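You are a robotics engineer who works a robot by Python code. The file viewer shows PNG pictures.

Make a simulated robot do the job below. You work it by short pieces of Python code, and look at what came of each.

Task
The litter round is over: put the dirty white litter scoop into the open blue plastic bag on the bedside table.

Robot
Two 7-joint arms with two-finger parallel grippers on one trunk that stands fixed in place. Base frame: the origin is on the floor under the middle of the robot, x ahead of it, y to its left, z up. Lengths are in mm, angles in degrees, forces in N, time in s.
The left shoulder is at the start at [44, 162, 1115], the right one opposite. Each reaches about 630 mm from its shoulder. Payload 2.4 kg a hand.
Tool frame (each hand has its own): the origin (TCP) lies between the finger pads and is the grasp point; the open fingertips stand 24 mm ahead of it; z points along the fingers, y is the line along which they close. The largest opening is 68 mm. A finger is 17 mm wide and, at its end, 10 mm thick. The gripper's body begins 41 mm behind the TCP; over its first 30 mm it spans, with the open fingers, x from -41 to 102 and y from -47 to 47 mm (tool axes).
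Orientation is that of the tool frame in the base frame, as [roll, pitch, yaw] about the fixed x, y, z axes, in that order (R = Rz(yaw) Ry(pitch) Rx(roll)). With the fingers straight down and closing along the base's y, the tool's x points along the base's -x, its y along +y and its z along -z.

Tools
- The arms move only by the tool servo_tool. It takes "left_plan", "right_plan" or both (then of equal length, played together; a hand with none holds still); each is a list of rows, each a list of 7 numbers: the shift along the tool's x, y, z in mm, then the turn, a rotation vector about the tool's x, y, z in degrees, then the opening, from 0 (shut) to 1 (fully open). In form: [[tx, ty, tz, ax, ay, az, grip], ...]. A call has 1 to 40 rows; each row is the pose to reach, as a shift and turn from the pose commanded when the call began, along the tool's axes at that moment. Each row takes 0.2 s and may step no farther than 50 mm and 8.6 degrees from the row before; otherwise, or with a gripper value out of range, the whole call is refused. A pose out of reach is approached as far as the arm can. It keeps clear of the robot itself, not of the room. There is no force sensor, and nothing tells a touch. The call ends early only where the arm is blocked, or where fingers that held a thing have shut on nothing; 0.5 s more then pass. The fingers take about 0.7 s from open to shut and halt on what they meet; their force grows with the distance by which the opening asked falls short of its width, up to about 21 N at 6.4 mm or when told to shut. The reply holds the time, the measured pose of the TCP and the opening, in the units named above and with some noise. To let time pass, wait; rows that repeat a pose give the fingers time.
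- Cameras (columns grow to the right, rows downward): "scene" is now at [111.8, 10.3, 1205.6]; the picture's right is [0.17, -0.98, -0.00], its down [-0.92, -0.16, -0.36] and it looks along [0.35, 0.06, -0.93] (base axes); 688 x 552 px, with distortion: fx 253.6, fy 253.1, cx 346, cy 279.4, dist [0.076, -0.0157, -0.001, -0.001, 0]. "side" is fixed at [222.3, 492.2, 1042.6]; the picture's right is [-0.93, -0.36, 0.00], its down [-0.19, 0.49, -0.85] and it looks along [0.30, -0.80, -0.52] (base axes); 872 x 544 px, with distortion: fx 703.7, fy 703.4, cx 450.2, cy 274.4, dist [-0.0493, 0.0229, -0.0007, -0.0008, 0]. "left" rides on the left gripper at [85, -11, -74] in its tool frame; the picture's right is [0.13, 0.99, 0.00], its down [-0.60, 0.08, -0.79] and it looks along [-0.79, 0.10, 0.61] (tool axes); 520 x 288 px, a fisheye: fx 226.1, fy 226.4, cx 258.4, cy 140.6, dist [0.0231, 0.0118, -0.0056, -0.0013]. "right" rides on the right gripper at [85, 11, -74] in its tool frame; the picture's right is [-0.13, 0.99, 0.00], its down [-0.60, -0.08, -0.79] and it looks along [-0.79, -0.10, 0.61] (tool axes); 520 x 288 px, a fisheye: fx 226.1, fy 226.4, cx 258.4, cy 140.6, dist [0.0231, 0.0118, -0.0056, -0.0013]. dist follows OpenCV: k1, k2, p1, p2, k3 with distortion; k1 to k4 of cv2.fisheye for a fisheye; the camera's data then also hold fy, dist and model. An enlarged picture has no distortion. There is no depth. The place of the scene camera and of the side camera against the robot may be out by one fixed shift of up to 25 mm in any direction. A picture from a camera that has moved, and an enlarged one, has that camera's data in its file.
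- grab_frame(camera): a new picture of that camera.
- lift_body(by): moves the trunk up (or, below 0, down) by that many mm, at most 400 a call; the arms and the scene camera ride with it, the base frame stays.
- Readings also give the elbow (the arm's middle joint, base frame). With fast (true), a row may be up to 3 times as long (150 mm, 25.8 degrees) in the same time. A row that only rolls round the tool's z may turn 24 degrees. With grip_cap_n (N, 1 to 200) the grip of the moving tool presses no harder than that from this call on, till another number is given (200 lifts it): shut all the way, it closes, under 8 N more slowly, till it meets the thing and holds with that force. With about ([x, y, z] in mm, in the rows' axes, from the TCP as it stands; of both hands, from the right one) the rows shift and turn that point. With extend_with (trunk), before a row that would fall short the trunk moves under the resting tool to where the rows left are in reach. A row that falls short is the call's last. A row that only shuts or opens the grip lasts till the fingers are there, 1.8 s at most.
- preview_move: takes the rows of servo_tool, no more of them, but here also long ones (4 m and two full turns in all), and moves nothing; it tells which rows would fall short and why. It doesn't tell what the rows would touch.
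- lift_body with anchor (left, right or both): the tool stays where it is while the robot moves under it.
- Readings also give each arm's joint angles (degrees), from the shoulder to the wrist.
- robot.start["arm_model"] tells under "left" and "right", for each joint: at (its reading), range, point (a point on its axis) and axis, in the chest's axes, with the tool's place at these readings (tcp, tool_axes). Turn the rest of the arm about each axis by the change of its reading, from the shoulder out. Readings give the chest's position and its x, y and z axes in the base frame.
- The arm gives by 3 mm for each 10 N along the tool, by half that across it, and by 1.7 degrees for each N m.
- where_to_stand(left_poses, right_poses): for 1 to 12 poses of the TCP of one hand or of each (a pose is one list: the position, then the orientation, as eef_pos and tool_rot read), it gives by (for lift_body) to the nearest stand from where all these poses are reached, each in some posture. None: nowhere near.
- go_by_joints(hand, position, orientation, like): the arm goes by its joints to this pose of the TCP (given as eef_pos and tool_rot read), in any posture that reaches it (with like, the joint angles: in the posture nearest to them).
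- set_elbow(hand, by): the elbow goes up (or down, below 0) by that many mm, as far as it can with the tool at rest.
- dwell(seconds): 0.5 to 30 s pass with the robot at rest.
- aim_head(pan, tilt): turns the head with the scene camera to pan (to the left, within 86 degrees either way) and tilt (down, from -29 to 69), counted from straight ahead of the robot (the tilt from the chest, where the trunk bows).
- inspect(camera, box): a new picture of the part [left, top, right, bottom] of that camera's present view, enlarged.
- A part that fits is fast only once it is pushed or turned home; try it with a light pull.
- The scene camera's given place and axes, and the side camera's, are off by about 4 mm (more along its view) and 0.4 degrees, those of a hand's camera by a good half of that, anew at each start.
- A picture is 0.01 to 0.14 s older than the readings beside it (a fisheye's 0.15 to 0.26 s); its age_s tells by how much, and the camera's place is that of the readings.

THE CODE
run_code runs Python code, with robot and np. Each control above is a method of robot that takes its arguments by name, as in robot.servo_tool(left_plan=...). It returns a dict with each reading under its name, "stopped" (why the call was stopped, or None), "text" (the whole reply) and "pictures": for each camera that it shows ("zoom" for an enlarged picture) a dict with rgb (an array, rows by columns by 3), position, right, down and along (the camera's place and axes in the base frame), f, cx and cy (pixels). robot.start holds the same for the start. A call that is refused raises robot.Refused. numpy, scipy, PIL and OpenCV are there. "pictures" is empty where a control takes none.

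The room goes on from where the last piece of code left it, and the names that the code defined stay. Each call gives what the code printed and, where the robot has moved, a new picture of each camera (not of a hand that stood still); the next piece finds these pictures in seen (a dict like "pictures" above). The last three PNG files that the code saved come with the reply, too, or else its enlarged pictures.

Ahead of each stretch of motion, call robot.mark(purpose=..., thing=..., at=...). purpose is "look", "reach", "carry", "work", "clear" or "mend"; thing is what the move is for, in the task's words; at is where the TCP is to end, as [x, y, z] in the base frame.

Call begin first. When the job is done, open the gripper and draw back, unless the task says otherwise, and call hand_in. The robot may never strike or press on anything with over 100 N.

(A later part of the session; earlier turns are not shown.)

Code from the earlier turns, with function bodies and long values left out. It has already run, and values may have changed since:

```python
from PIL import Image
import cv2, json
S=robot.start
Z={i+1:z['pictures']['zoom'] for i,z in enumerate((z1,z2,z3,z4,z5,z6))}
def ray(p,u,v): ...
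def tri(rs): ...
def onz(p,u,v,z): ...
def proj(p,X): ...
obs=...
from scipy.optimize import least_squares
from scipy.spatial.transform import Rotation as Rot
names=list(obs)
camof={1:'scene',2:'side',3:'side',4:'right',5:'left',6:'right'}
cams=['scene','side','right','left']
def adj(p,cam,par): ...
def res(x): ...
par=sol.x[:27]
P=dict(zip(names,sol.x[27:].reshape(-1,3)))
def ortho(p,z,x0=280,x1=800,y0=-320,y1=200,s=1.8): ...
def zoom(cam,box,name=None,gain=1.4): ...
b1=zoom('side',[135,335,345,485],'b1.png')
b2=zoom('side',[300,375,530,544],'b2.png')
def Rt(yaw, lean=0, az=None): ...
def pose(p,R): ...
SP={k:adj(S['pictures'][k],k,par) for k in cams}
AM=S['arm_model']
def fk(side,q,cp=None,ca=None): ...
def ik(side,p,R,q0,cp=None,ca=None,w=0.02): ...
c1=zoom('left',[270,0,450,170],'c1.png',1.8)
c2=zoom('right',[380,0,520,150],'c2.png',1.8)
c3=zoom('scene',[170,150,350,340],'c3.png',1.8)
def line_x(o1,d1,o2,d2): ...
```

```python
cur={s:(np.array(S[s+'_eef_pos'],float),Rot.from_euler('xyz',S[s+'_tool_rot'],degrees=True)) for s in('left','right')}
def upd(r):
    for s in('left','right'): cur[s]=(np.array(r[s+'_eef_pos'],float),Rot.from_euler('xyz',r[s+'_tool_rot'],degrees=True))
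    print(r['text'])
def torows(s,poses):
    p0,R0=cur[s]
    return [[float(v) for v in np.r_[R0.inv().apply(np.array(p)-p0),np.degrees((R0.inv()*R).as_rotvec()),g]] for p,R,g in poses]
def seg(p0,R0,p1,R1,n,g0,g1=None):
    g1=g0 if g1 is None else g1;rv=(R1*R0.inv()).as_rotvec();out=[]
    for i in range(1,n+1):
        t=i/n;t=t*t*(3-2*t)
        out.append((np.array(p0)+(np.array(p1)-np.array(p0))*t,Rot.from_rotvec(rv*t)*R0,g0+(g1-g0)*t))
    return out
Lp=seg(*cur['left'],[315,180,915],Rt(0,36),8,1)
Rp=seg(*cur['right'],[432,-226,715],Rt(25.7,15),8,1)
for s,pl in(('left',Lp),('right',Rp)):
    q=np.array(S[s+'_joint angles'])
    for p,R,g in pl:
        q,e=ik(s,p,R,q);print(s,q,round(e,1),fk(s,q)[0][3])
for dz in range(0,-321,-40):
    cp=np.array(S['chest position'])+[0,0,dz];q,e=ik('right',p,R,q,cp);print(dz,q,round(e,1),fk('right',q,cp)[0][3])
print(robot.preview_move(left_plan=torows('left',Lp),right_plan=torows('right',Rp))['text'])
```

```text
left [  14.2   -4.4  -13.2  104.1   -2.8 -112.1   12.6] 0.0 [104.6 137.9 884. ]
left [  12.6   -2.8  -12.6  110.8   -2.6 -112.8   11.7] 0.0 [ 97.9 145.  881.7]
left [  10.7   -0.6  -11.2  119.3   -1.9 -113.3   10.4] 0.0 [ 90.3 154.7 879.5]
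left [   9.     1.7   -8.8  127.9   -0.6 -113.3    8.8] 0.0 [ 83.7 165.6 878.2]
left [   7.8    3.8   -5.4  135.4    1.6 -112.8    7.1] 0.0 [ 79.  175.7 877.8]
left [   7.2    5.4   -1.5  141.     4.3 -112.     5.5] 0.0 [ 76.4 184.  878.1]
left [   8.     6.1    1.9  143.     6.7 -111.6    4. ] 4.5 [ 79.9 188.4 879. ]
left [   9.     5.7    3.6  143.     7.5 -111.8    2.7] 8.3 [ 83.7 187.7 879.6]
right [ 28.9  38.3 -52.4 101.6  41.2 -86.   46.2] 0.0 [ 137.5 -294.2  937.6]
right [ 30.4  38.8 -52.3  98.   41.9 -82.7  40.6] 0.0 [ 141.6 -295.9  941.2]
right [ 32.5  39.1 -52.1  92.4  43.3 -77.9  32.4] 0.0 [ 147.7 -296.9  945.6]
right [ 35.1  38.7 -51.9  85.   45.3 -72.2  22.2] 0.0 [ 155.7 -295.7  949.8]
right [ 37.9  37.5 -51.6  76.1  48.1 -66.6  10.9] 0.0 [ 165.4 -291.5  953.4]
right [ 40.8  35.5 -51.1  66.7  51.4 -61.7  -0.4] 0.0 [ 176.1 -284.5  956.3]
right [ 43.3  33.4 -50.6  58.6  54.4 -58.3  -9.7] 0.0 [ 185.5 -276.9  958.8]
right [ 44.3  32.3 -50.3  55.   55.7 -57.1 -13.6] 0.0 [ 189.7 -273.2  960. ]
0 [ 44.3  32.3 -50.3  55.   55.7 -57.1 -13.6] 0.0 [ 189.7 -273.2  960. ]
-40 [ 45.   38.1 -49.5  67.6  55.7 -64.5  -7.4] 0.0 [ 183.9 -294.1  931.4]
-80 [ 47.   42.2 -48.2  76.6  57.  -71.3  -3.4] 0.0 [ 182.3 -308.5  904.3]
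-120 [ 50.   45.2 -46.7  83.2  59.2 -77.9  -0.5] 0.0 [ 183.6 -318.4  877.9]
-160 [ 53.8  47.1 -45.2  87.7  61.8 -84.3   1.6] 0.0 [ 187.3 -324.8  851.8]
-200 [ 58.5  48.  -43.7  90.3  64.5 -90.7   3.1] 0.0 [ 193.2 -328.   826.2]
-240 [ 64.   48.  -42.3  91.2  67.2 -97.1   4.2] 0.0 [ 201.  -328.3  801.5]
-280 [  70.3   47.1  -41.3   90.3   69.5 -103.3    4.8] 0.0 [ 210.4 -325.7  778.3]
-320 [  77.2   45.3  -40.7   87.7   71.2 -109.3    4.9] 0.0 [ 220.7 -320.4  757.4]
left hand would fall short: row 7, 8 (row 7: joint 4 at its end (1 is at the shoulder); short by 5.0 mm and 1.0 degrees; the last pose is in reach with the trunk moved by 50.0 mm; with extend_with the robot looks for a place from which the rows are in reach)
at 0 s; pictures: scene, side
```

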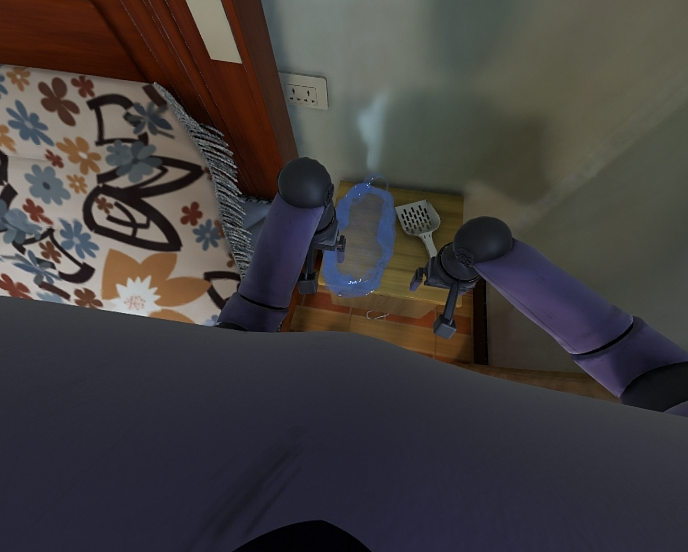

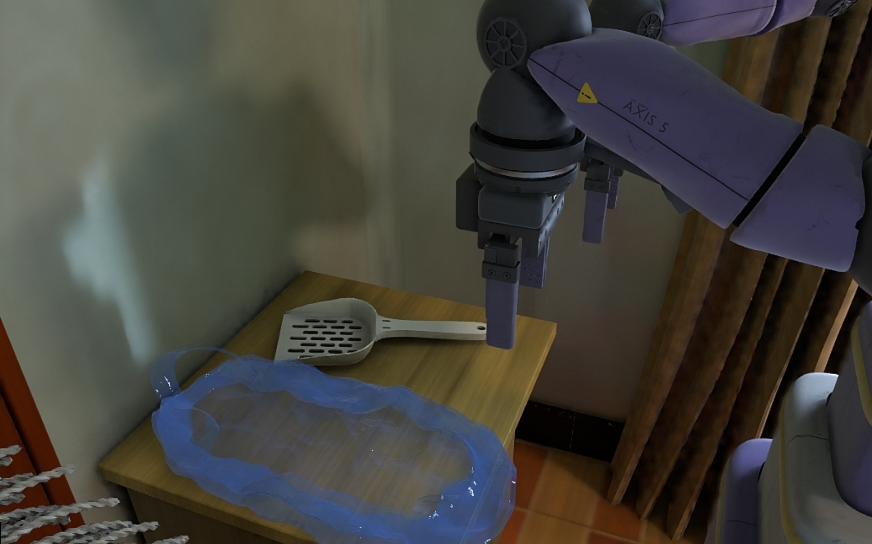

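```python
for uv in ((192,130),(188,108),(187,84),(178,56),(166,20)): print(onz(c2,*uv,15))
for uv in ((612,500),(637,508),(678,540),(690,215),(727,40)):
    o,d=ray(SP['side'],*uv);print([o+d*(y-o[1])/d[1] for y in (-400,-440,-480)])
Lp=seg(*cur['left'],[338,180,915],Rt(0,36),8,1)
print(robot.preview_move(left_plan=torows('left',Lp),right_plan=torows('right',Rp))['text'])
for tgt in ([432,-226,715],[455,-222,760],[475,-215,800],[495,-206,890]):
    q=np.array(S['right_joint angles'])
    for p,R,g in seg(*cur['right'],tgt,Rt(25.7,15),8,1): q,e=ik('right',p,R,q)
    print(tgt,q,fk('right',q)[0][3])
    for dz in range(0,-321,-40):
        cp=np.array(S['chest position'])+[0,0,dz];q,e=ik('right',p,R,q,cp)
        if dz in(-160,-240,-320):print('  ',dz,q,round(e,1),fk('right',q,cp)[0][3])
```

```text
[ 245.1 -441.2   15. ]
[ 185.  -422.3   15. ]
[ 132.2 -392.8   15. ]
[  78.  -390.7   15. ]
[  21.6 -389.8   15. ]
[array([ 245.3, -400. ,   51.3]), array([ 246.7, -440. ,    6.8]), array([ 248.1, -480. ,  -37.7])]
[array([ 201.2, -400. ,   48.4]), array([ 200.7, -440. ,    3.8]), array([ 200.1, -480. ,  -40.9])]
[array([ 122.4, -400. ,   -3.1]), array([ 118.2, -440. ,  -50.1]), array([ 114.1, -480. ,  -97.1])]
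[array([ 211.5, -400. ,  617. ]), array([ 211.4, -440. ,  598.1]), array([ 211.3, -480. ,  579.2])]
[array([ 207.9, -400. ,  843.1]), array([ 207.6, -440. ,  834.4]), array([ 207.3, -480. ,  825.8])]
every row is in reach
[432, -226, 715] [ 44.3  32.3 -50.3  55.   55.7 -57.1 -13.6] [ 189.7 -273.2  960. ]
   -160 [ 53.8  47.1 -45.2  87.7  61.8 -84.3   1.6] 0.0 [ 187.3 -324.8  851.8]
   -240 [ 64.   48.  -42.3  91.2  67.2 -97.1   4.2] 0.0 [ 201.  -328.3  801.5]
   -320 [  77.2   45.3  -40.7   87.7   71.2 -109.3    4.9] 0.0 [ 220.7 -320.4  757.4]
[455, -222, 760] [ 49.8  32.7 -48.9  57.8  55.6 -65.  -12. ] [ 203.7 -274.8  975.7]
   -160 [ 62.7  42.7 -44.1  81.6  62.5 -91.5  -0.6] 0.0 [ 211.7 -311.   869.2]
   -240 [  74.2   41.7  -42.3   81.1   66.3 -103.5    0.8] 0.0 [ 227.6 -308.2  824.2]
   -320 [  88.4   37.5  -42.    73.    67.9 -113.8   -0.6] 0.0 [ 244.6 -294.1  789.7]
[475, -215, 800] [ 55.7  31.3 -48.   57.6  55.6 -71.3 -11.3] [ 219.2 -270.   991.5]
   -160 [ 71.3  37.5 -43.9  73.8  61.9 -96.9  -2.8] 0.0 [ 234.1 -293.5  890. ]
   -240 [  83.8   35.   -43.    69.3   64.1 -107.4   -3.1] 0.0 [ 249.  -285.   852.1]
   -320 [ 100.2   29.8  -46.5   55.2   65.5 -114.    -7.1] 0.0 [ 258.2 -264.7  831. ]
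[495, -206, 890] [ 66.5  31.  -45.9  61.2  56.8 -85.2  -8.4] [ 239.8 -269.4 1027. ]
   -160 [  88.8   28.9  -43.9   57.7   60.7 -106.2   -7.5] 0.0 [ 262.3 -261.8  948.3]
   -240 [ 106.1   21.1  -46.    37.1   58.8 -110.8  -15.2] 0.0 [ 266.1 -230.9  935.5]
   -320 [ 123.3   11.9  -46.3   13.    53.  -108.9  -24.9] 19.3 [ 245.5 -193.1  922.4]
at 0 s; pictures: scene, side
```

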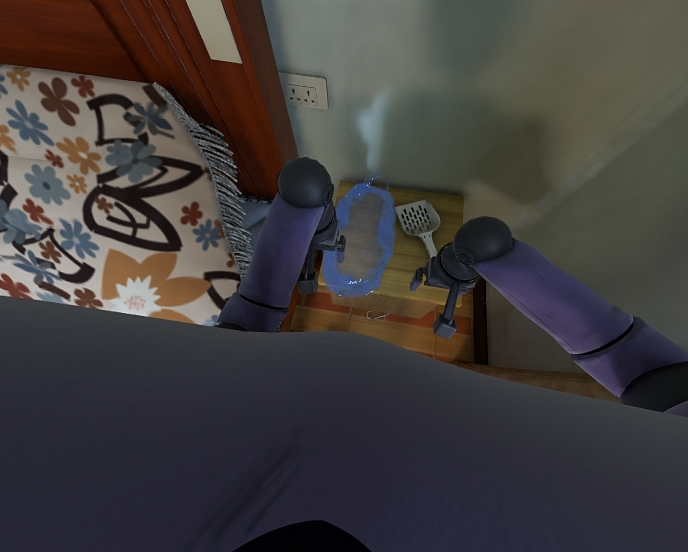

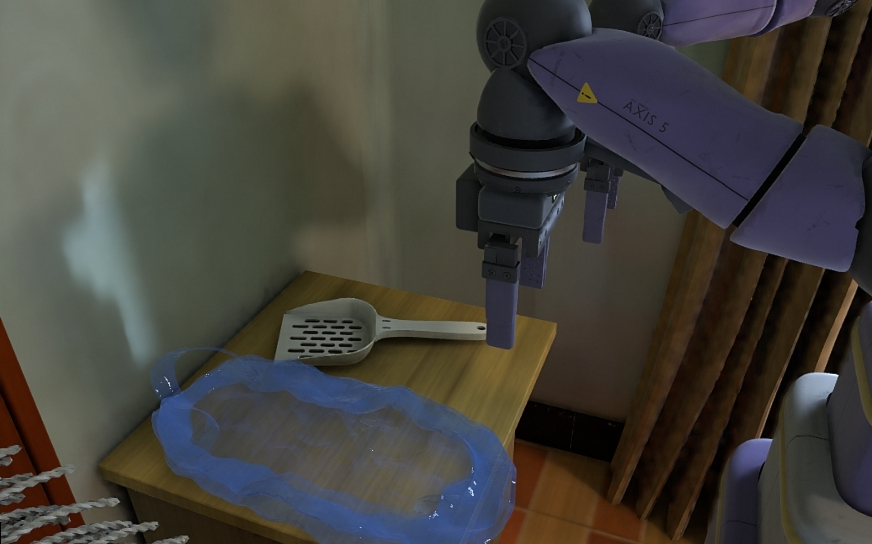

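```python
Rp=seg(*cur['right'],[458,-220,755],Rt(25.7,15),8,1)
robot.mark(purpose='reach',thing='dirty white litter scoop',at=[515,-196,509])
r=robot.servo_tool(left_plan=torows('left',Lp),right_plan=torows('right',Rp));upd(r)
pic1=r['pictures']
if not r['stopped']:
    d1=robot.inspect(camera='right',box=[180,0,340,150])['pictures']['zoom']
    d2=zoom('scene',[310,170,450,305],'d2.png')
    Image.fromarray(d1['rgb']).save('d1.png')
    r=robot.lift_body(by=-320,anchor='right');upd(r)
```

```text
time_s: 2.9
left_eef_pos: [335.1, 179.3, 913.8]
left_tool_rot: [179.9, 36.1, -179.8]
left_gripper_width: 68.0
left_joint angles: [10.1, 6.8, 2.6, 141.7, 7.6, -109.8, 4.1]
left_elbow: [88.4, 194.3, 878.6]
right_eef_pos: [457.5, -217.7, 755.0]
right_tool_rot: [-179.9, 14.9, -154.4]
right_gripper_width: 67.7
right_joint angles: [49.1, 32.5, -48.8, 58.8, 54.6, -64.7, -10.8]
right_elbow: [203.3, -274.5, 973.7]
left joints allow a turn about the tool's z of: [240.0, -30.0]
right joints allow a turn about the tool's z of: [240.0, -160.0]
trunk travel left (down, up): [-330.0, 520.0]
chest position: [28.4, -0.5, 1117.0]
chest axes: [[0.9948, 0.0001, -0.1014], [0.0, 1.0, 0.0006], [0.1014, -0.0006, 0.9948]]
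head pan, tilt: [10.0, 68.8]
time_s: 8.0
left_eef_pos: [336.1, 179.9, 531.3]
left_tool_rot: [-179.9, 22.9, -179.8]
left_gripper_width: 68.0
left_joint angles: [11.1, 10.7, 1.6, 145.0, 10.4, -110.4, 8.5]
left_elbow: [88.9, 207.5, 552.6]
right_eef_pos: [457.6, -218.1, 756.4]
right_tool_rot: [-179.8, 15.1, -154.5]
right_gripper_width: 67.7
right_joint angles: [99.8, 50.5, -39.9, 99.9, 82.4, -116.7, 16.4]
right_elbow: [278.3, -334.2, 773.8]
trunk travel left (down, up): [-10.0, 840.0]
chest position: [97.3, -0.6, 794.9]
chest axes: [[0.9254, 0.0003, -0.3791], [0.0, 1.0, 0.0007], [0.3791, -0.0007, 0.9254]]
head pan, tilt: [10.0, 68.8]
at 8 s; pictures: scene, right, left, side, d2.png, d1.png
```

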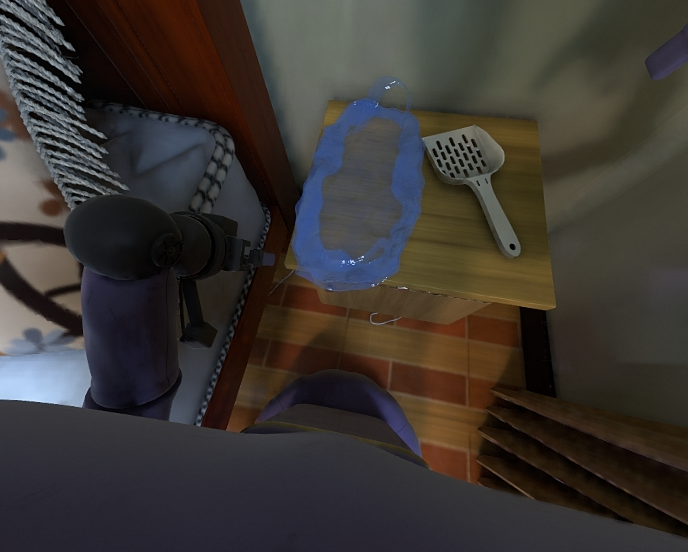

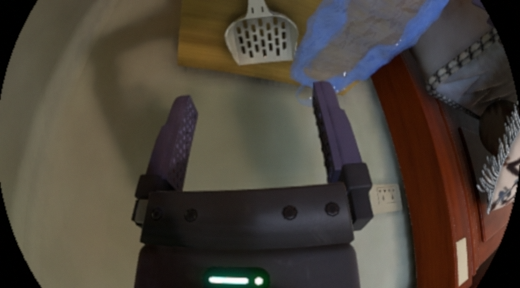

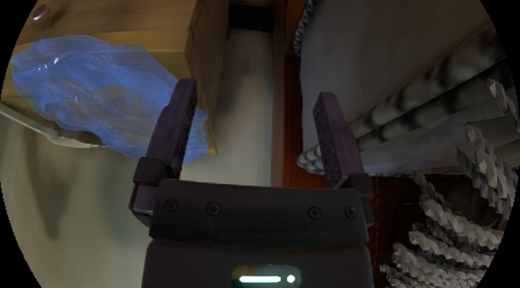

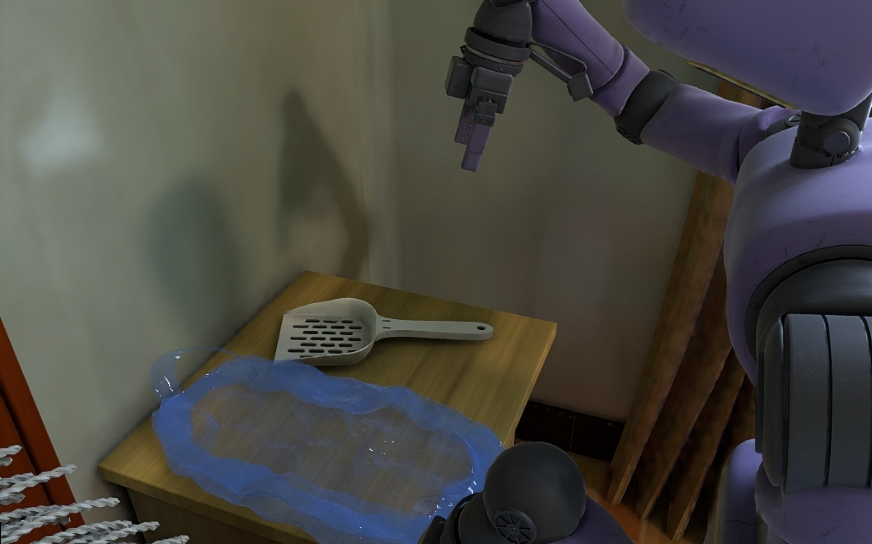

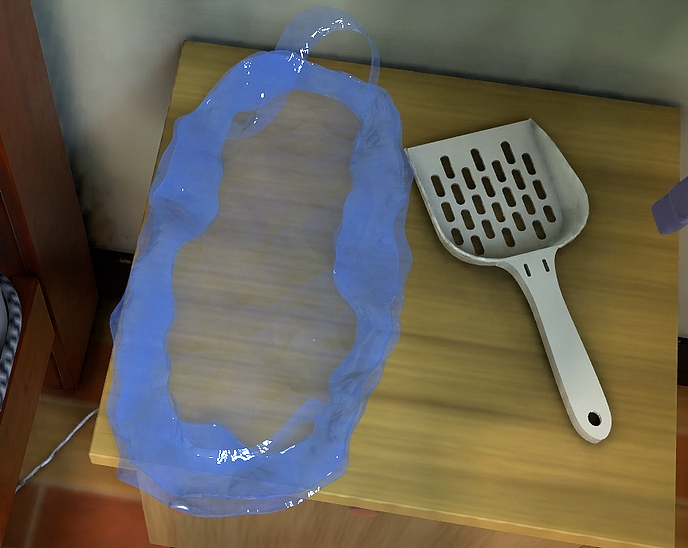

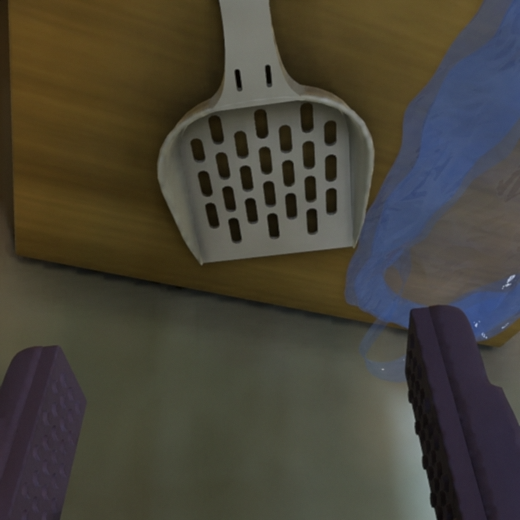

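```python
def rawzoom(cam,box,name=None,gain=1.4):
    p=robot.inspect(camera=cam,box=box)['pictures']['zoom']
    if name: Image.fromarray(np.clip(p['rgb']*gain,0,255).astype(np.uint8)).save(name)
    return p
e1=rawzoom('scene',[415,112,560,265],'e1.png')
e2=rawzoom('scene',[305,72,435,195],'e2.png')
e3=rawzoom('scene',[280,175,430,300],'e3.png')
e4=rawzoom('scene',[275,85,570,320])
print(e1['position'])
```

```text
[204.9  10.7 875.6]
at 8 s; pictures: e1.png, e2.png, e3.png
```

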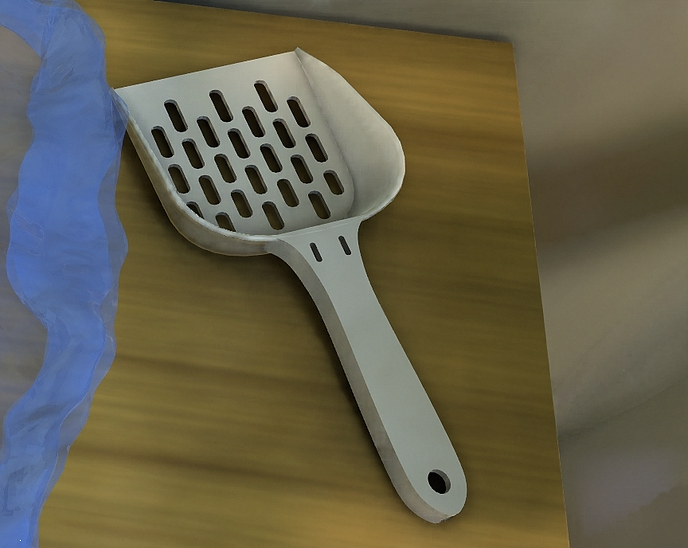

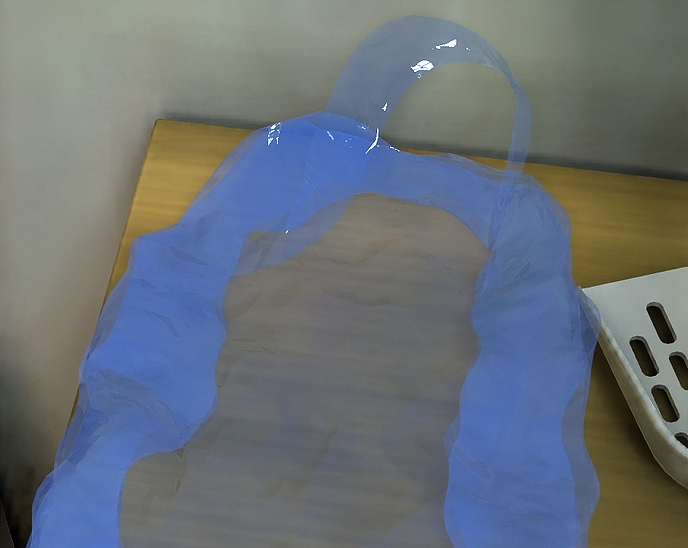

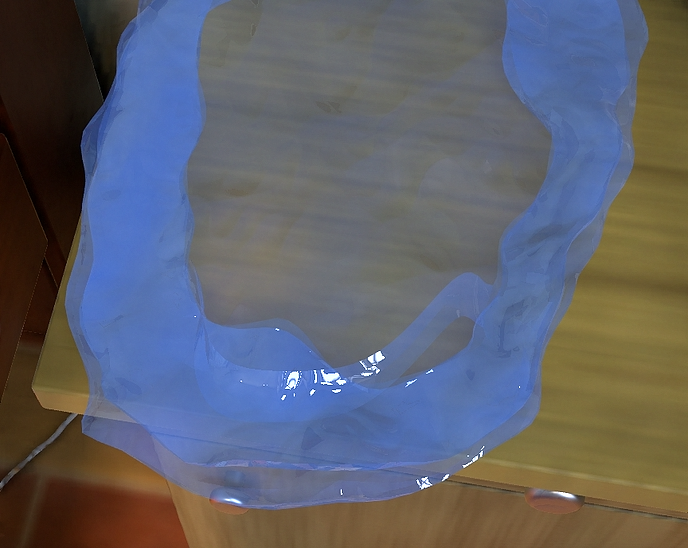

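```python
Image.fromarray(e4['rgb']).save('e4.png')
e5=rawzoom('side',[355,295,505,365],'e5.png')
p=seen['left']
# rectified upright view from the left hand camera
al=np.array([520,0,490])-p['position'];al/=np.linalg.norm(al);rt=np.cross(al,[0,0,1]);rt/=np.linalg.norm(rt);dn=np.cross(al,rt)
V={'position':p['position'],'right':rt,'down':dn,'along':al,'f':800,'cx':450,'cy':250}
def warp(p,V,w=900,h=500):
    u,v=np.meshgrid(np.arange(w),np.arange(h));d=((u-V['cx'])/V['f'])[...,None]*V['right']+((v-V['cy'])/V['f'])[...,None]*V['down']+V['along']
    uv=proj(p,p['position']+100*d.reshape(-1,3)).reshape(h,w,2).astype(np.float32)
    return cv2.remap(np.ascontiguousarray(p['rgb']),uv[...,0],uv[...,1],cv2.INTER_CUBIC)
Image.fromarray(np.clip(warp(p,V)*1.6,0,255).astype(np.uint8)).save('e6.png');print(p['position'])
```

```text
[231.1 169.4 567. ]
at 8 s; pictures: e4.png, e5.png, e6.png
```

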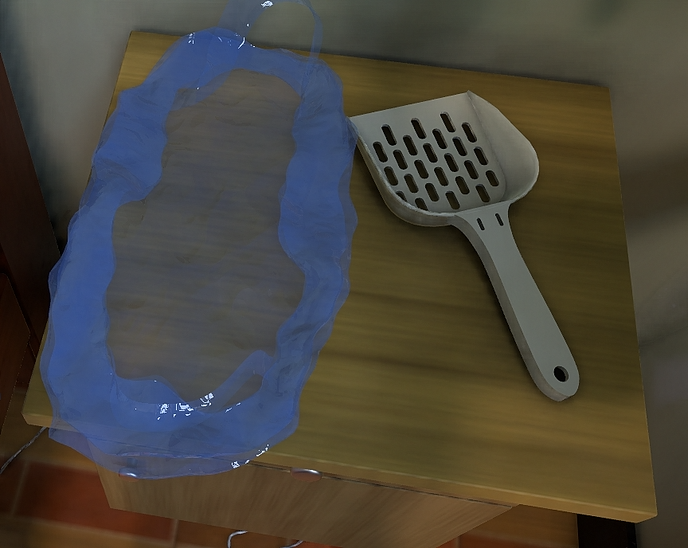

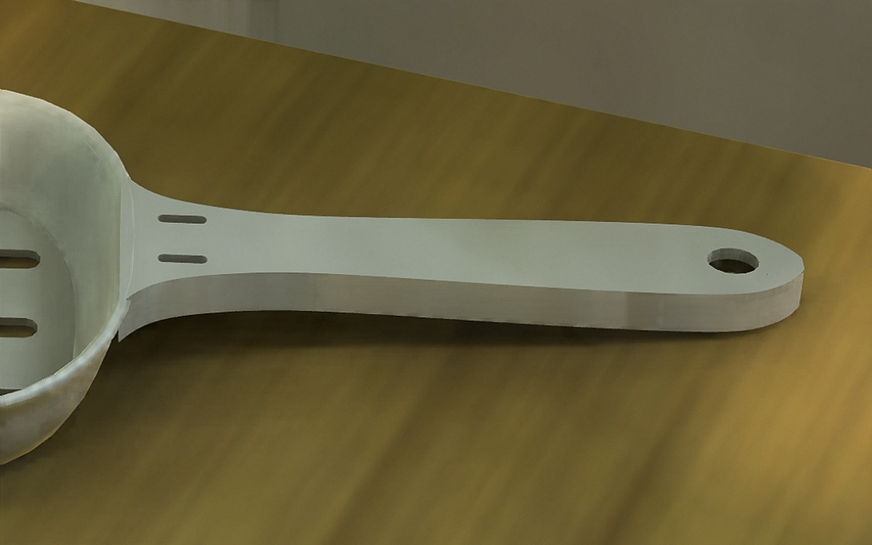

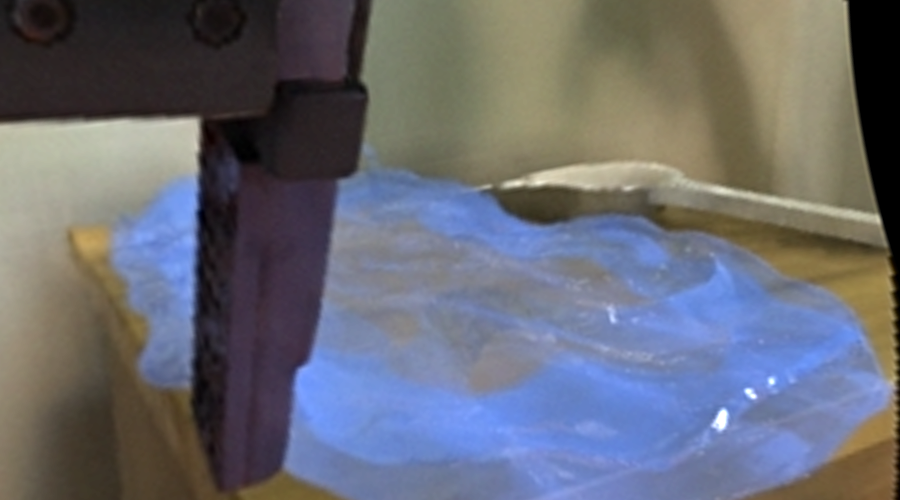

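```python
def unadj(q,cam,par):
    i=cams.index(cam);p=dict(q)
    t=par[3+6*i:6+6*i];R=Rot.from_rotvec(np.radians(par[6+6*i:9+6*i])).as_matrix()
    p['position']=q['position']-t-(par[:3] if i<2 else 0)
    for a in ('right','down','along'): p[a]=R.T@q[a]
    return p
for i,(p,c) in {7:(d1,'right'),8:(unadj(d2,'scene',par),'scene'),9:(e1,'scene'),10:(e4,'scene'),11:(e5,'side'),12:(V,'left'),13:(e2,'scene'),14:(e3,'scene'),15:(unadj(b1,'side',par),'side'),16:(unadj(b2,'side',par),'side')}.items(): Z[i]=p;camof[i]=c
def adj(p,cam,par):
    i=cams.index(cam);q=dict(p);C=np.array([p['right'],p['down'],p['along']]).T
    t=C@par[3+6*i:6+6*i];R=Rot.from_rotvec(C@np.radians(par[6+6*i:9+6*i])).as_matrix()
    q['position']=p['position']+t+(par[:3] if i<2 else 0)
    for a in ('right','down','along'): q[a]=R@p[a]
    return q
obs['hole'].update({8:(594,419),9:(439,481),11:(733,260)})
obs['A'].update({7:(355,247),8:(405,148),9:(111,89)})
obs['B'].update({7:(202,264),8:(530,119),9:(298,48)})
obs['s1'].update({7:(269,75),8:(527,270),9:(316,251),11:(182,258)})
obs['s2'].update({7:(238,80),8:(545,265),9:(345,245),11:(182,219)})
obs['tFR'].update({7:(15,255),8:(680,105),9:(513,42),10:(609,87)})
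obs['tNR'].update({10:(655,517)})
obs['tFL'].update({8:(184,40),13:(157,119),10:(131,31)})
obs['tNL'].update({8:(89,453),14:(31,387)})
x0=np.r_[par[:3],np.zeros(24),np.concatenate([P[k] for k in names])]
sol=least_squares(res,x0,loss='soft_l1')
par=sol.x[:27];print(sol.cost,par[:3],np.round(par[3:].reshape(4,6),2))
P=dict(zip(names,sol.x[27:].reshape(-1,3)))
for k in P: print(k,P[k])
ZA={i:adj(Z[i],camof[i],par) for i in Z}
print('tFL in left',proj(V,P['tFL']),'seen 68,229')
mid=(P['A']+P['B'])/2;print('heading',np.degrees(np.arctan2(*(mid-P['hole'])[1::-1])))
print('end top',tri([ray(ZA[11],804,266),ray(ZA[9],453,516),ray(ZA[8],600,440)]))
print('fingertip check',proj(adj(seen['side'],'side',par),[cur['right'][0]+cur['right'][1].apply([0,y,24]) for y in(39,-39)]))
Image.fromarray(ortho(ZA[8],490)).save('o1.png')
Image.fromarray(ortho(ZA[10],490)).save('o3.png')
Image.fromarray(ortho(ZA[7],500)).save('o5.png')
```

```text
20.67227011073618 [ -7.   -7.3 -10.4] [[ 1.8 -1.1  0.7  0.1  0.1  0. ]
 [ 1.3  0.9 -1.5 -0.   0.   0.2]
 [ 4.2 -0.3 -1.9  0.   0.1 -0. ]
 [ 0.4  1.1 -0.2 -0.1 -0.   0. ]]
hole [ 441.1 -226.8  493.1]
A [652.9 -65.5 494.3]
B [ 700.5 -163.7  494. ]
s1 [ 548.8 -166.9  506.8]
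s2 [ 555.4 -180.8  506.5]
tFR [ 743.5 -290.   481.5]
tNR [ 354.3 -289.6  479.8]
tFL [742.1 132.9 481.6]
tNL [354.3 132.4 483. ]
tFL in left [[ 60.9 216.3]] seen 68,229
heading 25.472674769680868
end top (array([ 425.6, -232.1,  491.8]), [0.4, 0.6, 0.5])
fingertip check [[467.2 169.6]
 [460.3 143.3]]
at 8 s; pictures: o1.png, o3.png, o5.png
```

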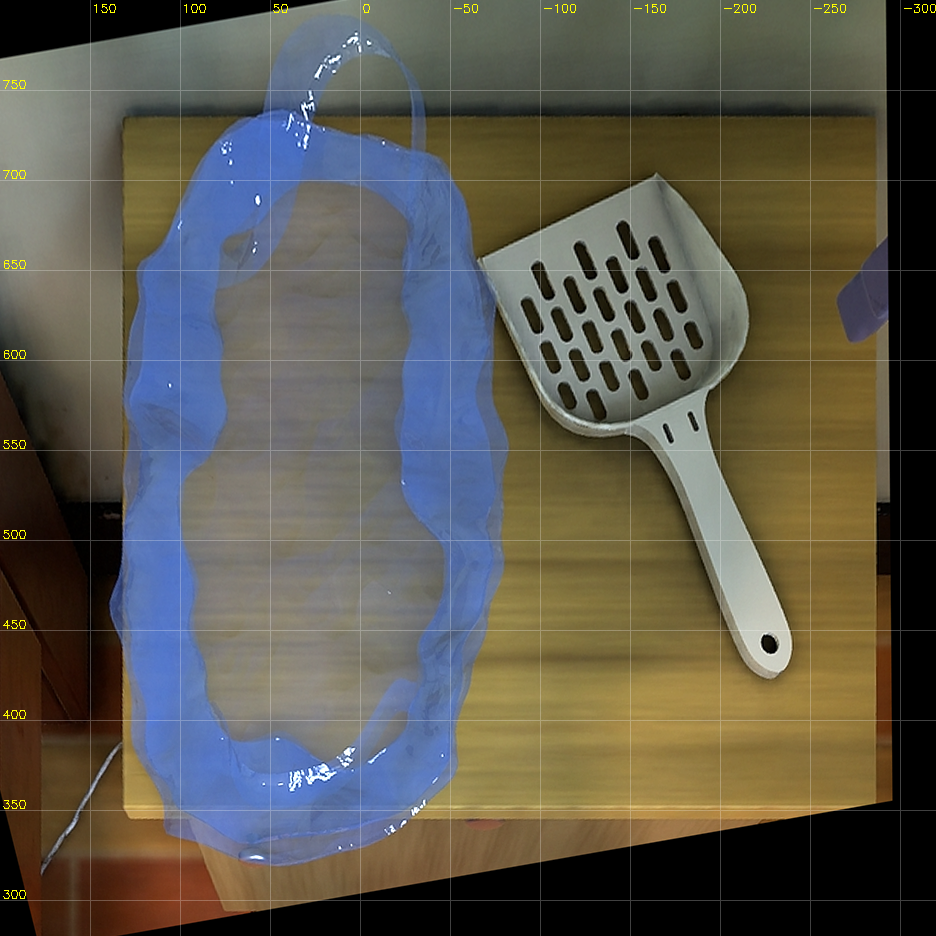

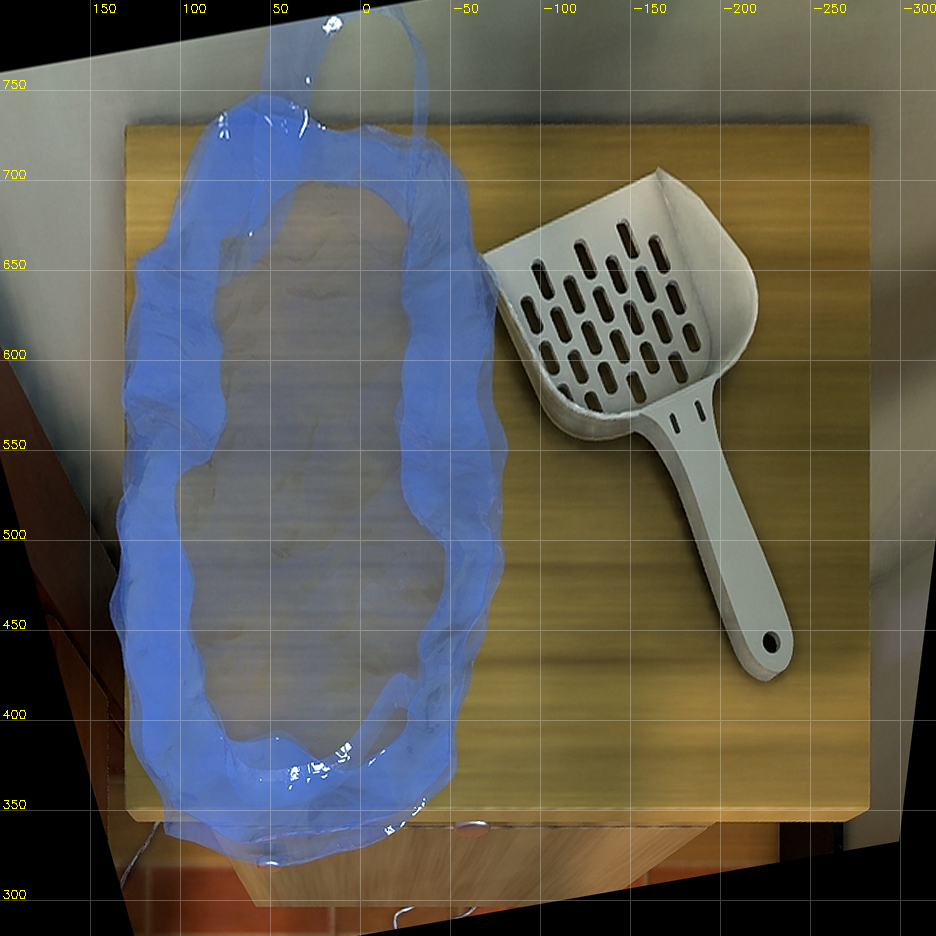

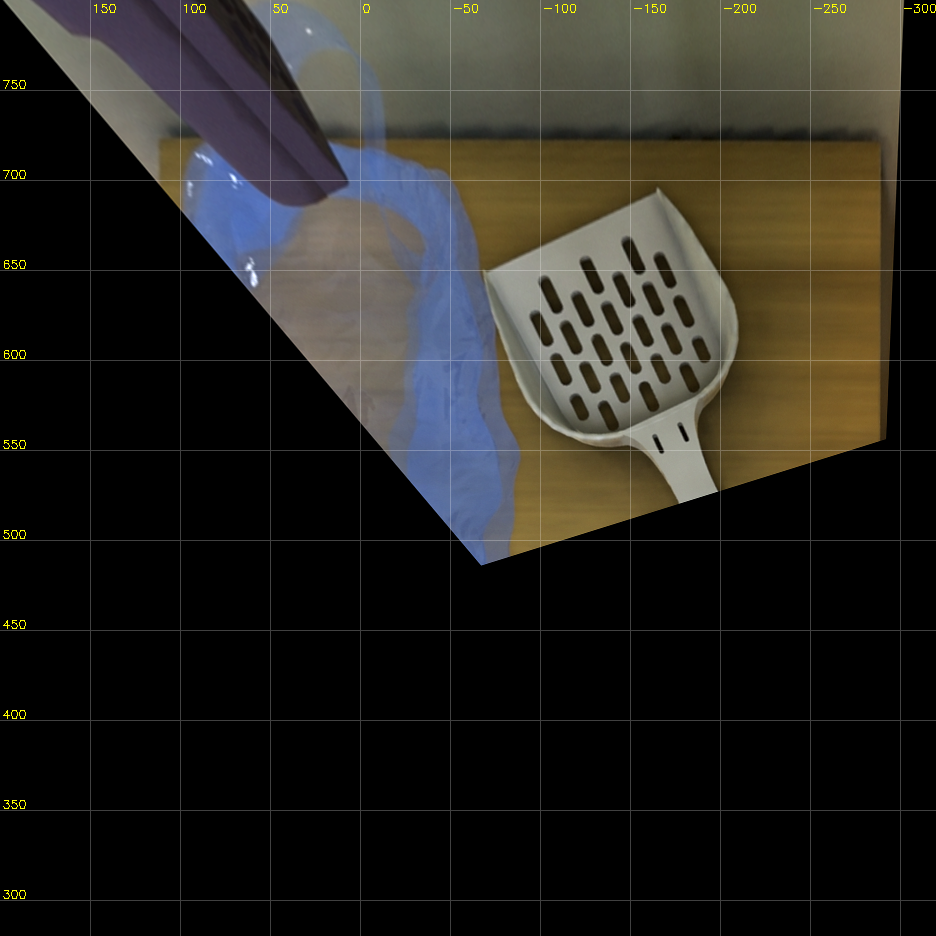

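```python
Rg=Rt(25.5,15);pg=np.array([515.3,-192,509.5]);pre=pg-45*Rg.apply([0,0,1])
pl=torows('right',seg(*cur['right'],pre,Rg,8,1,.8))
pv=robot.preview_move(right_plan=pl)['text'];print(pv)
if 'every row' in pv:
    robot.mark(purpose='reach',thing='dirty white litter scoop',at=[float(v) for v in pg])
    r=robot.servo_tool(right_plan=pl);upd(r)
    f1=rawzoom('right',[170,0,350,170],'f1.png')
    f2=rawzoom('side',[320,240,510,365],'f2.png')
    f3=rawzoom('scene',[415,112,560,265],'f3.png')
```

```text
every row is in reach
time_s: 10.1
left_eef_pos: [336.0, 180.0, 531.0]
left_tool_rot: [-179.9, 22.8, -179.8]
left_gripper_width: 68.0
left_joint angles: [11.2, 10.7, 1.7, 145.0, 10.5, -110.5, 8.5]
left_elbow: [94.1, 207.6, 553.9]
right_eef_pos: [505.3, -196.5, 552.0]
right_tool_rot: [179.9, 15.1, -154.4]
right_gripper_width: 54.2
right_joint angles: [78.9, 47.5, -58.1, 90.2, 65.5, -80.7, 9.9]
right_elbow: [267.7, -323.5, 704.0]
right joints allow a turn about the tool's z of: [230.0, -180.0]
trunk travel left (down, up): [-10.0, 840.0]
chest position: [97.5, -0.5, 794.4]
chest axes: [[0.9251, 0.0002, -0.3797], [0.0, 1.0, 0.0006], [0.3797, -0.0005, 0.9251]]
head pan, tilt: [10.0, 68.8]
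at 10 s; pictures: scene, right, side, f1.png, f2.png, f3.png
```

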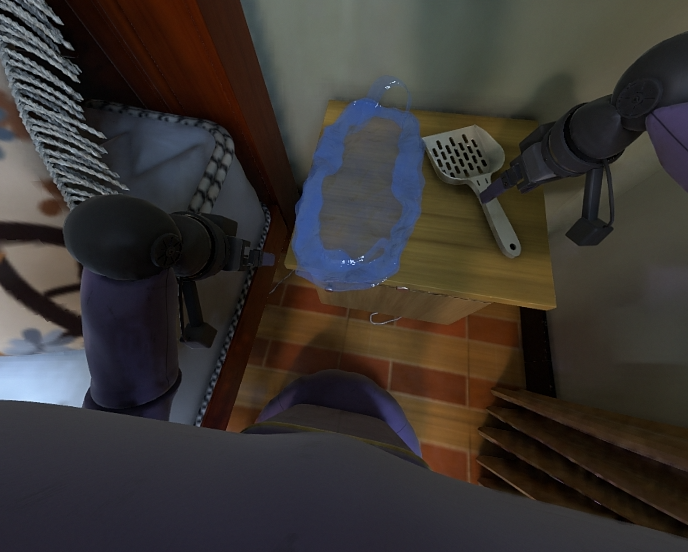

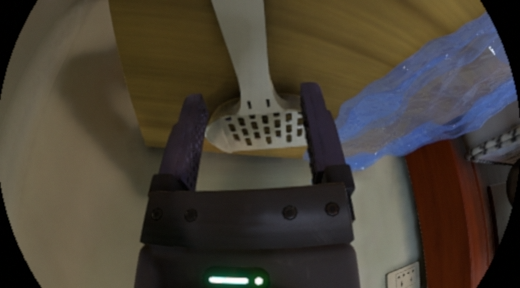

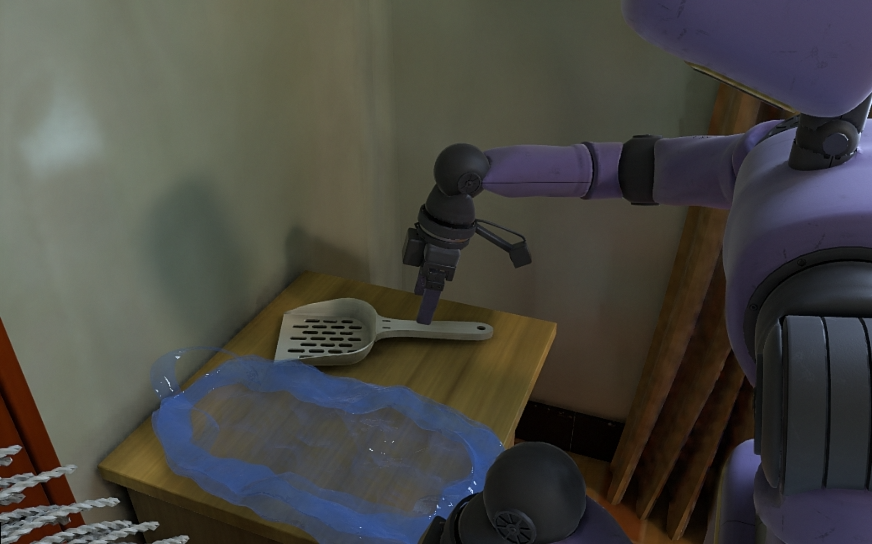

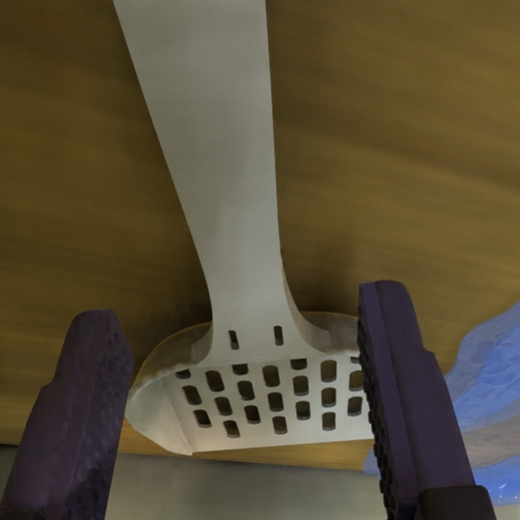

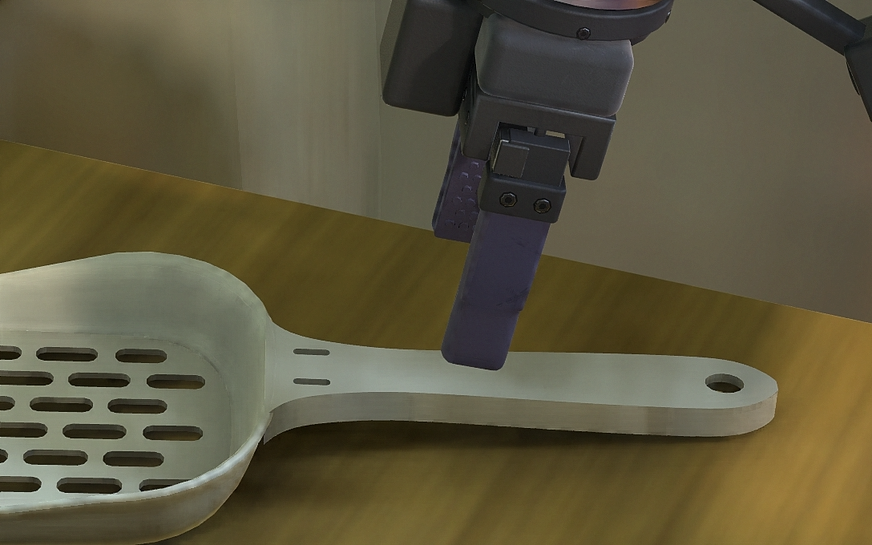

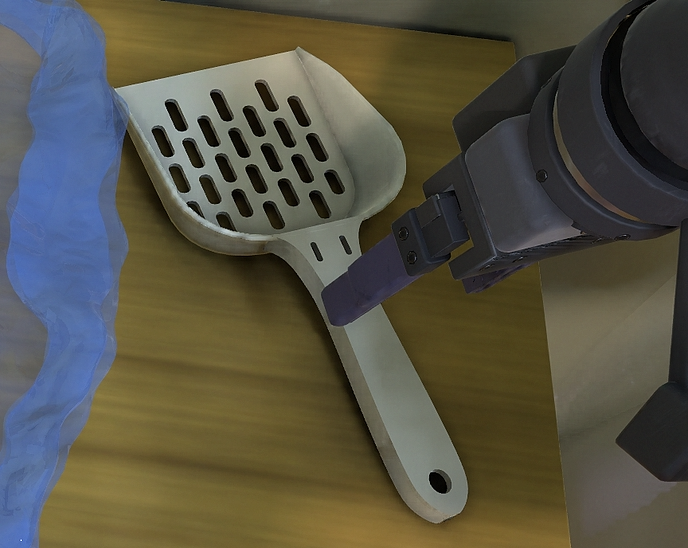

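```python
for i,(p,c) in {17:(f1,'right'),18:(f2,'side'),19:(f3,'scene')}.items(): Z[i]=p;camof[i]=c
obs['s1'].update({17:(279,336)});obs['s2'].update({17:(234,340)});obs['B'].update({17:(192,456)})
sol=least_squares(res,np.r_[par,np.concatenate([P[k] for k in names])],loss='soft_l1')
par=sol.x[:27];print(sol.cost,par[:3],np.round(par[3:].reshape(4,6),2))
P=dict(zip(names,sol.x[27:].reshape(-1,3)));ZA={i:adj(Z[i],camof[i],par) for i in Z}
p0,R0=cur['right']
for k in P: print(k,P[k],R0.inv().apply(P[k]-p0))
for n,a,b in (('screw1',(508,199),(403,234)),('screw2',(542,205),(411,258)),('tip outer',(472,364),(326,307))):
    X,e=tri([ray(ZA[18],*a),ray(ZA[19],*b)]);print(n,X,e,R0.inv().apply(X-p0))
print('far finger inner tip, side',proj(ZA[18],p0+R0.apply([0,-27.1,24])),'seen ~ (458,240)')
for uv in ((205,272),(280,262),(113,0),(266,0)): print(R0.inv().apply(onz(ZA[17],*uv,500 if uv[1] else 492)-p0))
```

```text
23.987867242314525 [ -6.5  -7.1 -10.2] [[ 1.5 -1.1  0.3  0.1  0.   0. ]
 [ 1.1  1.1 -1.1 -0.   0.   0.2]
 [ 2.2 -0.2 -1.5 -0.   0.5  0.1]
 [ 0.6  1.2 -0.1 -0.2 -0.   0. ]]
hole [ 441.2 -226.1  493.6] [83.4  0.9 38. ]
A [652.6 -64.7 495.1] [-168.4   55.   104.4]
B [ 699.4 -162.3  495.7] [-168.5  -53.2  103.7]
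s1 [ 548.9 -166.4  507.2] [-38.8   8.2  56.9]
s2 [ 555.3 -180.1  507.1] [-38.7  -6.9  56.9]
tFR [ 742.8 -288.9  482.3] [-150.1 -186.2  112.3]
tNR [ 354.4 -288.6  480.6] [188.4 -17.9  23.1]
tFL [741.5 133.4 482.6] [-325.2  195.2  160. ]
tNL [354.2 132.9 483.9] [ 11.8 362.3  67.9]
screw1 [ 482.3 -159.1  589.5] [0.0, 0.0] [ -5.3  43.7 -37.3]
screw2 [ 474.  -163.1  587. ] [0.1, 0.1] [  4.2  43.7 -37.3]
tip outer [ 493.8 -157.9  533. ] [0.1, 0.1] [-1.1 39.8 20. ]
far finger inner tip, side [[460.5 245.9]] seen ~ (458,240)
[-10.5 -11.   56.7]
[-9.8 11.1 56.5]
[ 57.6 -14.   46.6]
[53.7 13.7 47.7]
at 10 s; pictures: none, as the robot has not moved
```

```python
robot.mark(purpose='reach',thing='dirty white litter scoop',at=[float(v) for v in p0+R0.apply([-3,.3,44])])
r=robot.servo_tool(right_plan=[[-1,.1,14,0,0,0,.72],[-2.3,.2,34,0,0,0,.62],[-3,.3,44,0,0,0,.55],[-3,.3,44,0,0,0,0]]);upd(r)
g1=rawzoom('right',[170,60,350,190],'f1.png')
g2=rawzoom('side',[265,250,510,385],'f2.png')
g3=rawzoom('scene',[415,112,560,265],'f3.png')
def curve3d(pa,pts,pb,poly):
    poly=np.array(poly,float);dense=np.concatenate([np.linspace(a,b,20) for a,b in zip(poly[:-1],poly[1:])])
    for uv in pts:
        c=[tri([ray(pa,*uv),ray(pb,*w)]) for w in dense];c=[x for x in c if 475<x[0][2]<540]
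        if c: X,e=min(c,key=lambda x:x[1][0]);print(uv,X,e)
print('far strap');curve3d(ZA[13],[(350,200),(335,225),(290,258),(260,270),(232,277)],ZA[15],[(270,262),(315,280),(350,320),(364,345),(350,380),(330,420)])
print('near strap');curve3d(ZA[14],[(470,272),(440,290),(410,322),(385,350),(335,368)],ZA[16],[(560,180),(600,220),(622,280),(620,330),(605,370)])
print('near fold');curve3d(ZA[14],[(325,358),(300,330),(275,320),(240,330)],ZA[16],[(615,315),(570,340),(520,360),(520,383),(510,430),(480,455)])
print('right fold');curve3d(ZA[13],[(475,300),(478,350),(460,400),(446,440),(445,510)],ZA[15],[(445,175),(480,196),(540,205),(600,198),(660,235),(740,255),(800,265),(870,282)])
print('left fold');curve3d(ZA[13],[(224,305),(227,335),(216,375),(212,410),(185,447)],ZA[15],[(330,430),(380,445),(450,455),(520,468),(570,505),(600,540)])
```

```text
time_s: 11.6
left_eef_pos: [336.1, 180.0, 531.0]
left_tool_rot: [-179.9, 22.8, -179.8]
left_gripper_width: 68.0
left_joint angles: [11.2, 10.7, 1.7, 145.0, 10.5, -110.5, 8.5]
left_elbow: [94.1, 207.6, 553.9]
right_eef_pos: [519.0, -189.9, 510.6]
right_tool_rot: [179.6, 14.8, -154.4]
right_gripper_width: 24.0
right_joint angles: [76.1, 41.8, -59.9, 80.6, 62.3, -74.7, 6.4]
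right_elbow: [273.2, -304.1, 685.0]
right joints allow a turn about the tool's z of: [230.0, -180.0]
trunk travel left (down, up): [-10.0, 840.0]
chest position: [97.5, -0.4, 794.4]
chest axes: [[0.9251, 0.0002, -0.3798], [0.0, 1.0, 0.0005], [0.3798, -0.0005, 0.9251]]
head pan, tilt: [10.0, 68.8]
far strap
(350, 200) [685.9  36.3 496.4] [0.0, 0.0]
(335, 225) [669.4  40.5 496.7] [0.1, 0.1]
(290, 258) [644.   56.1 499.3] [0.0, 0.0]
(260, 270) [639.4  68.  495.7] [0.0, 0.0]
(232, 277) [638.   79.7 491.9] [0.1, 0.1]
near strap
(470, 272) [406.  -18.8 514.8] [5.3, 5.3]
(440, 290) [399.3 -10.2 520. ] [0.5, 0.5]
(410, 322) [385.9  -1.7 519.2] [0.2, 0.2]
(385, 350) [376.7   5.3 513.4] [0.1, 0.1]
(335, 368) [366.9  21.3 513.9] [0.1, 0.1]
near fold
(325, 358) [380.2  26.7 492.7] [0.0, 0.0]
(300, 330) [389.9  37.8 492.8] [0.0, 0.0]
(275, 320) [390.6  47.3 496.5] [0.0, 0.0]
(240, 330) [369.4  54.6 526.3] [0.0, 0.0]
right fold
(475, 300) [647.3 -23.4 487.8] [0.0, 0.0]
(478, 350) [611.3 -26.9 495.1] [0.0, 0.0]
(460, 400) [587.9 -22.8 491.3] [0.1, 0.1]
(446, 440) [561.  -19.  496.2] [0.2, 0.2]
(445, 510) [528.3 -22.6 495.2] [0.2, 0.2]
left fold
(224, 305) [626.6  81.2 487.5] [0.1, 0.1]
(227, 335) [612.8  77.4 485.1] [0.1, 0.1]
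(216, 375) [585.6  77.2 489.6] [0.1, 0.1]
(212, 410) [570.1  76.2 486.2] [0.2, 0.2]
(185, 447) [550.5  83.7 485.1] [0.0, 0.0]
at 12 s; pictures: scene, right, side, f1.png, f2.png, f3.png
```

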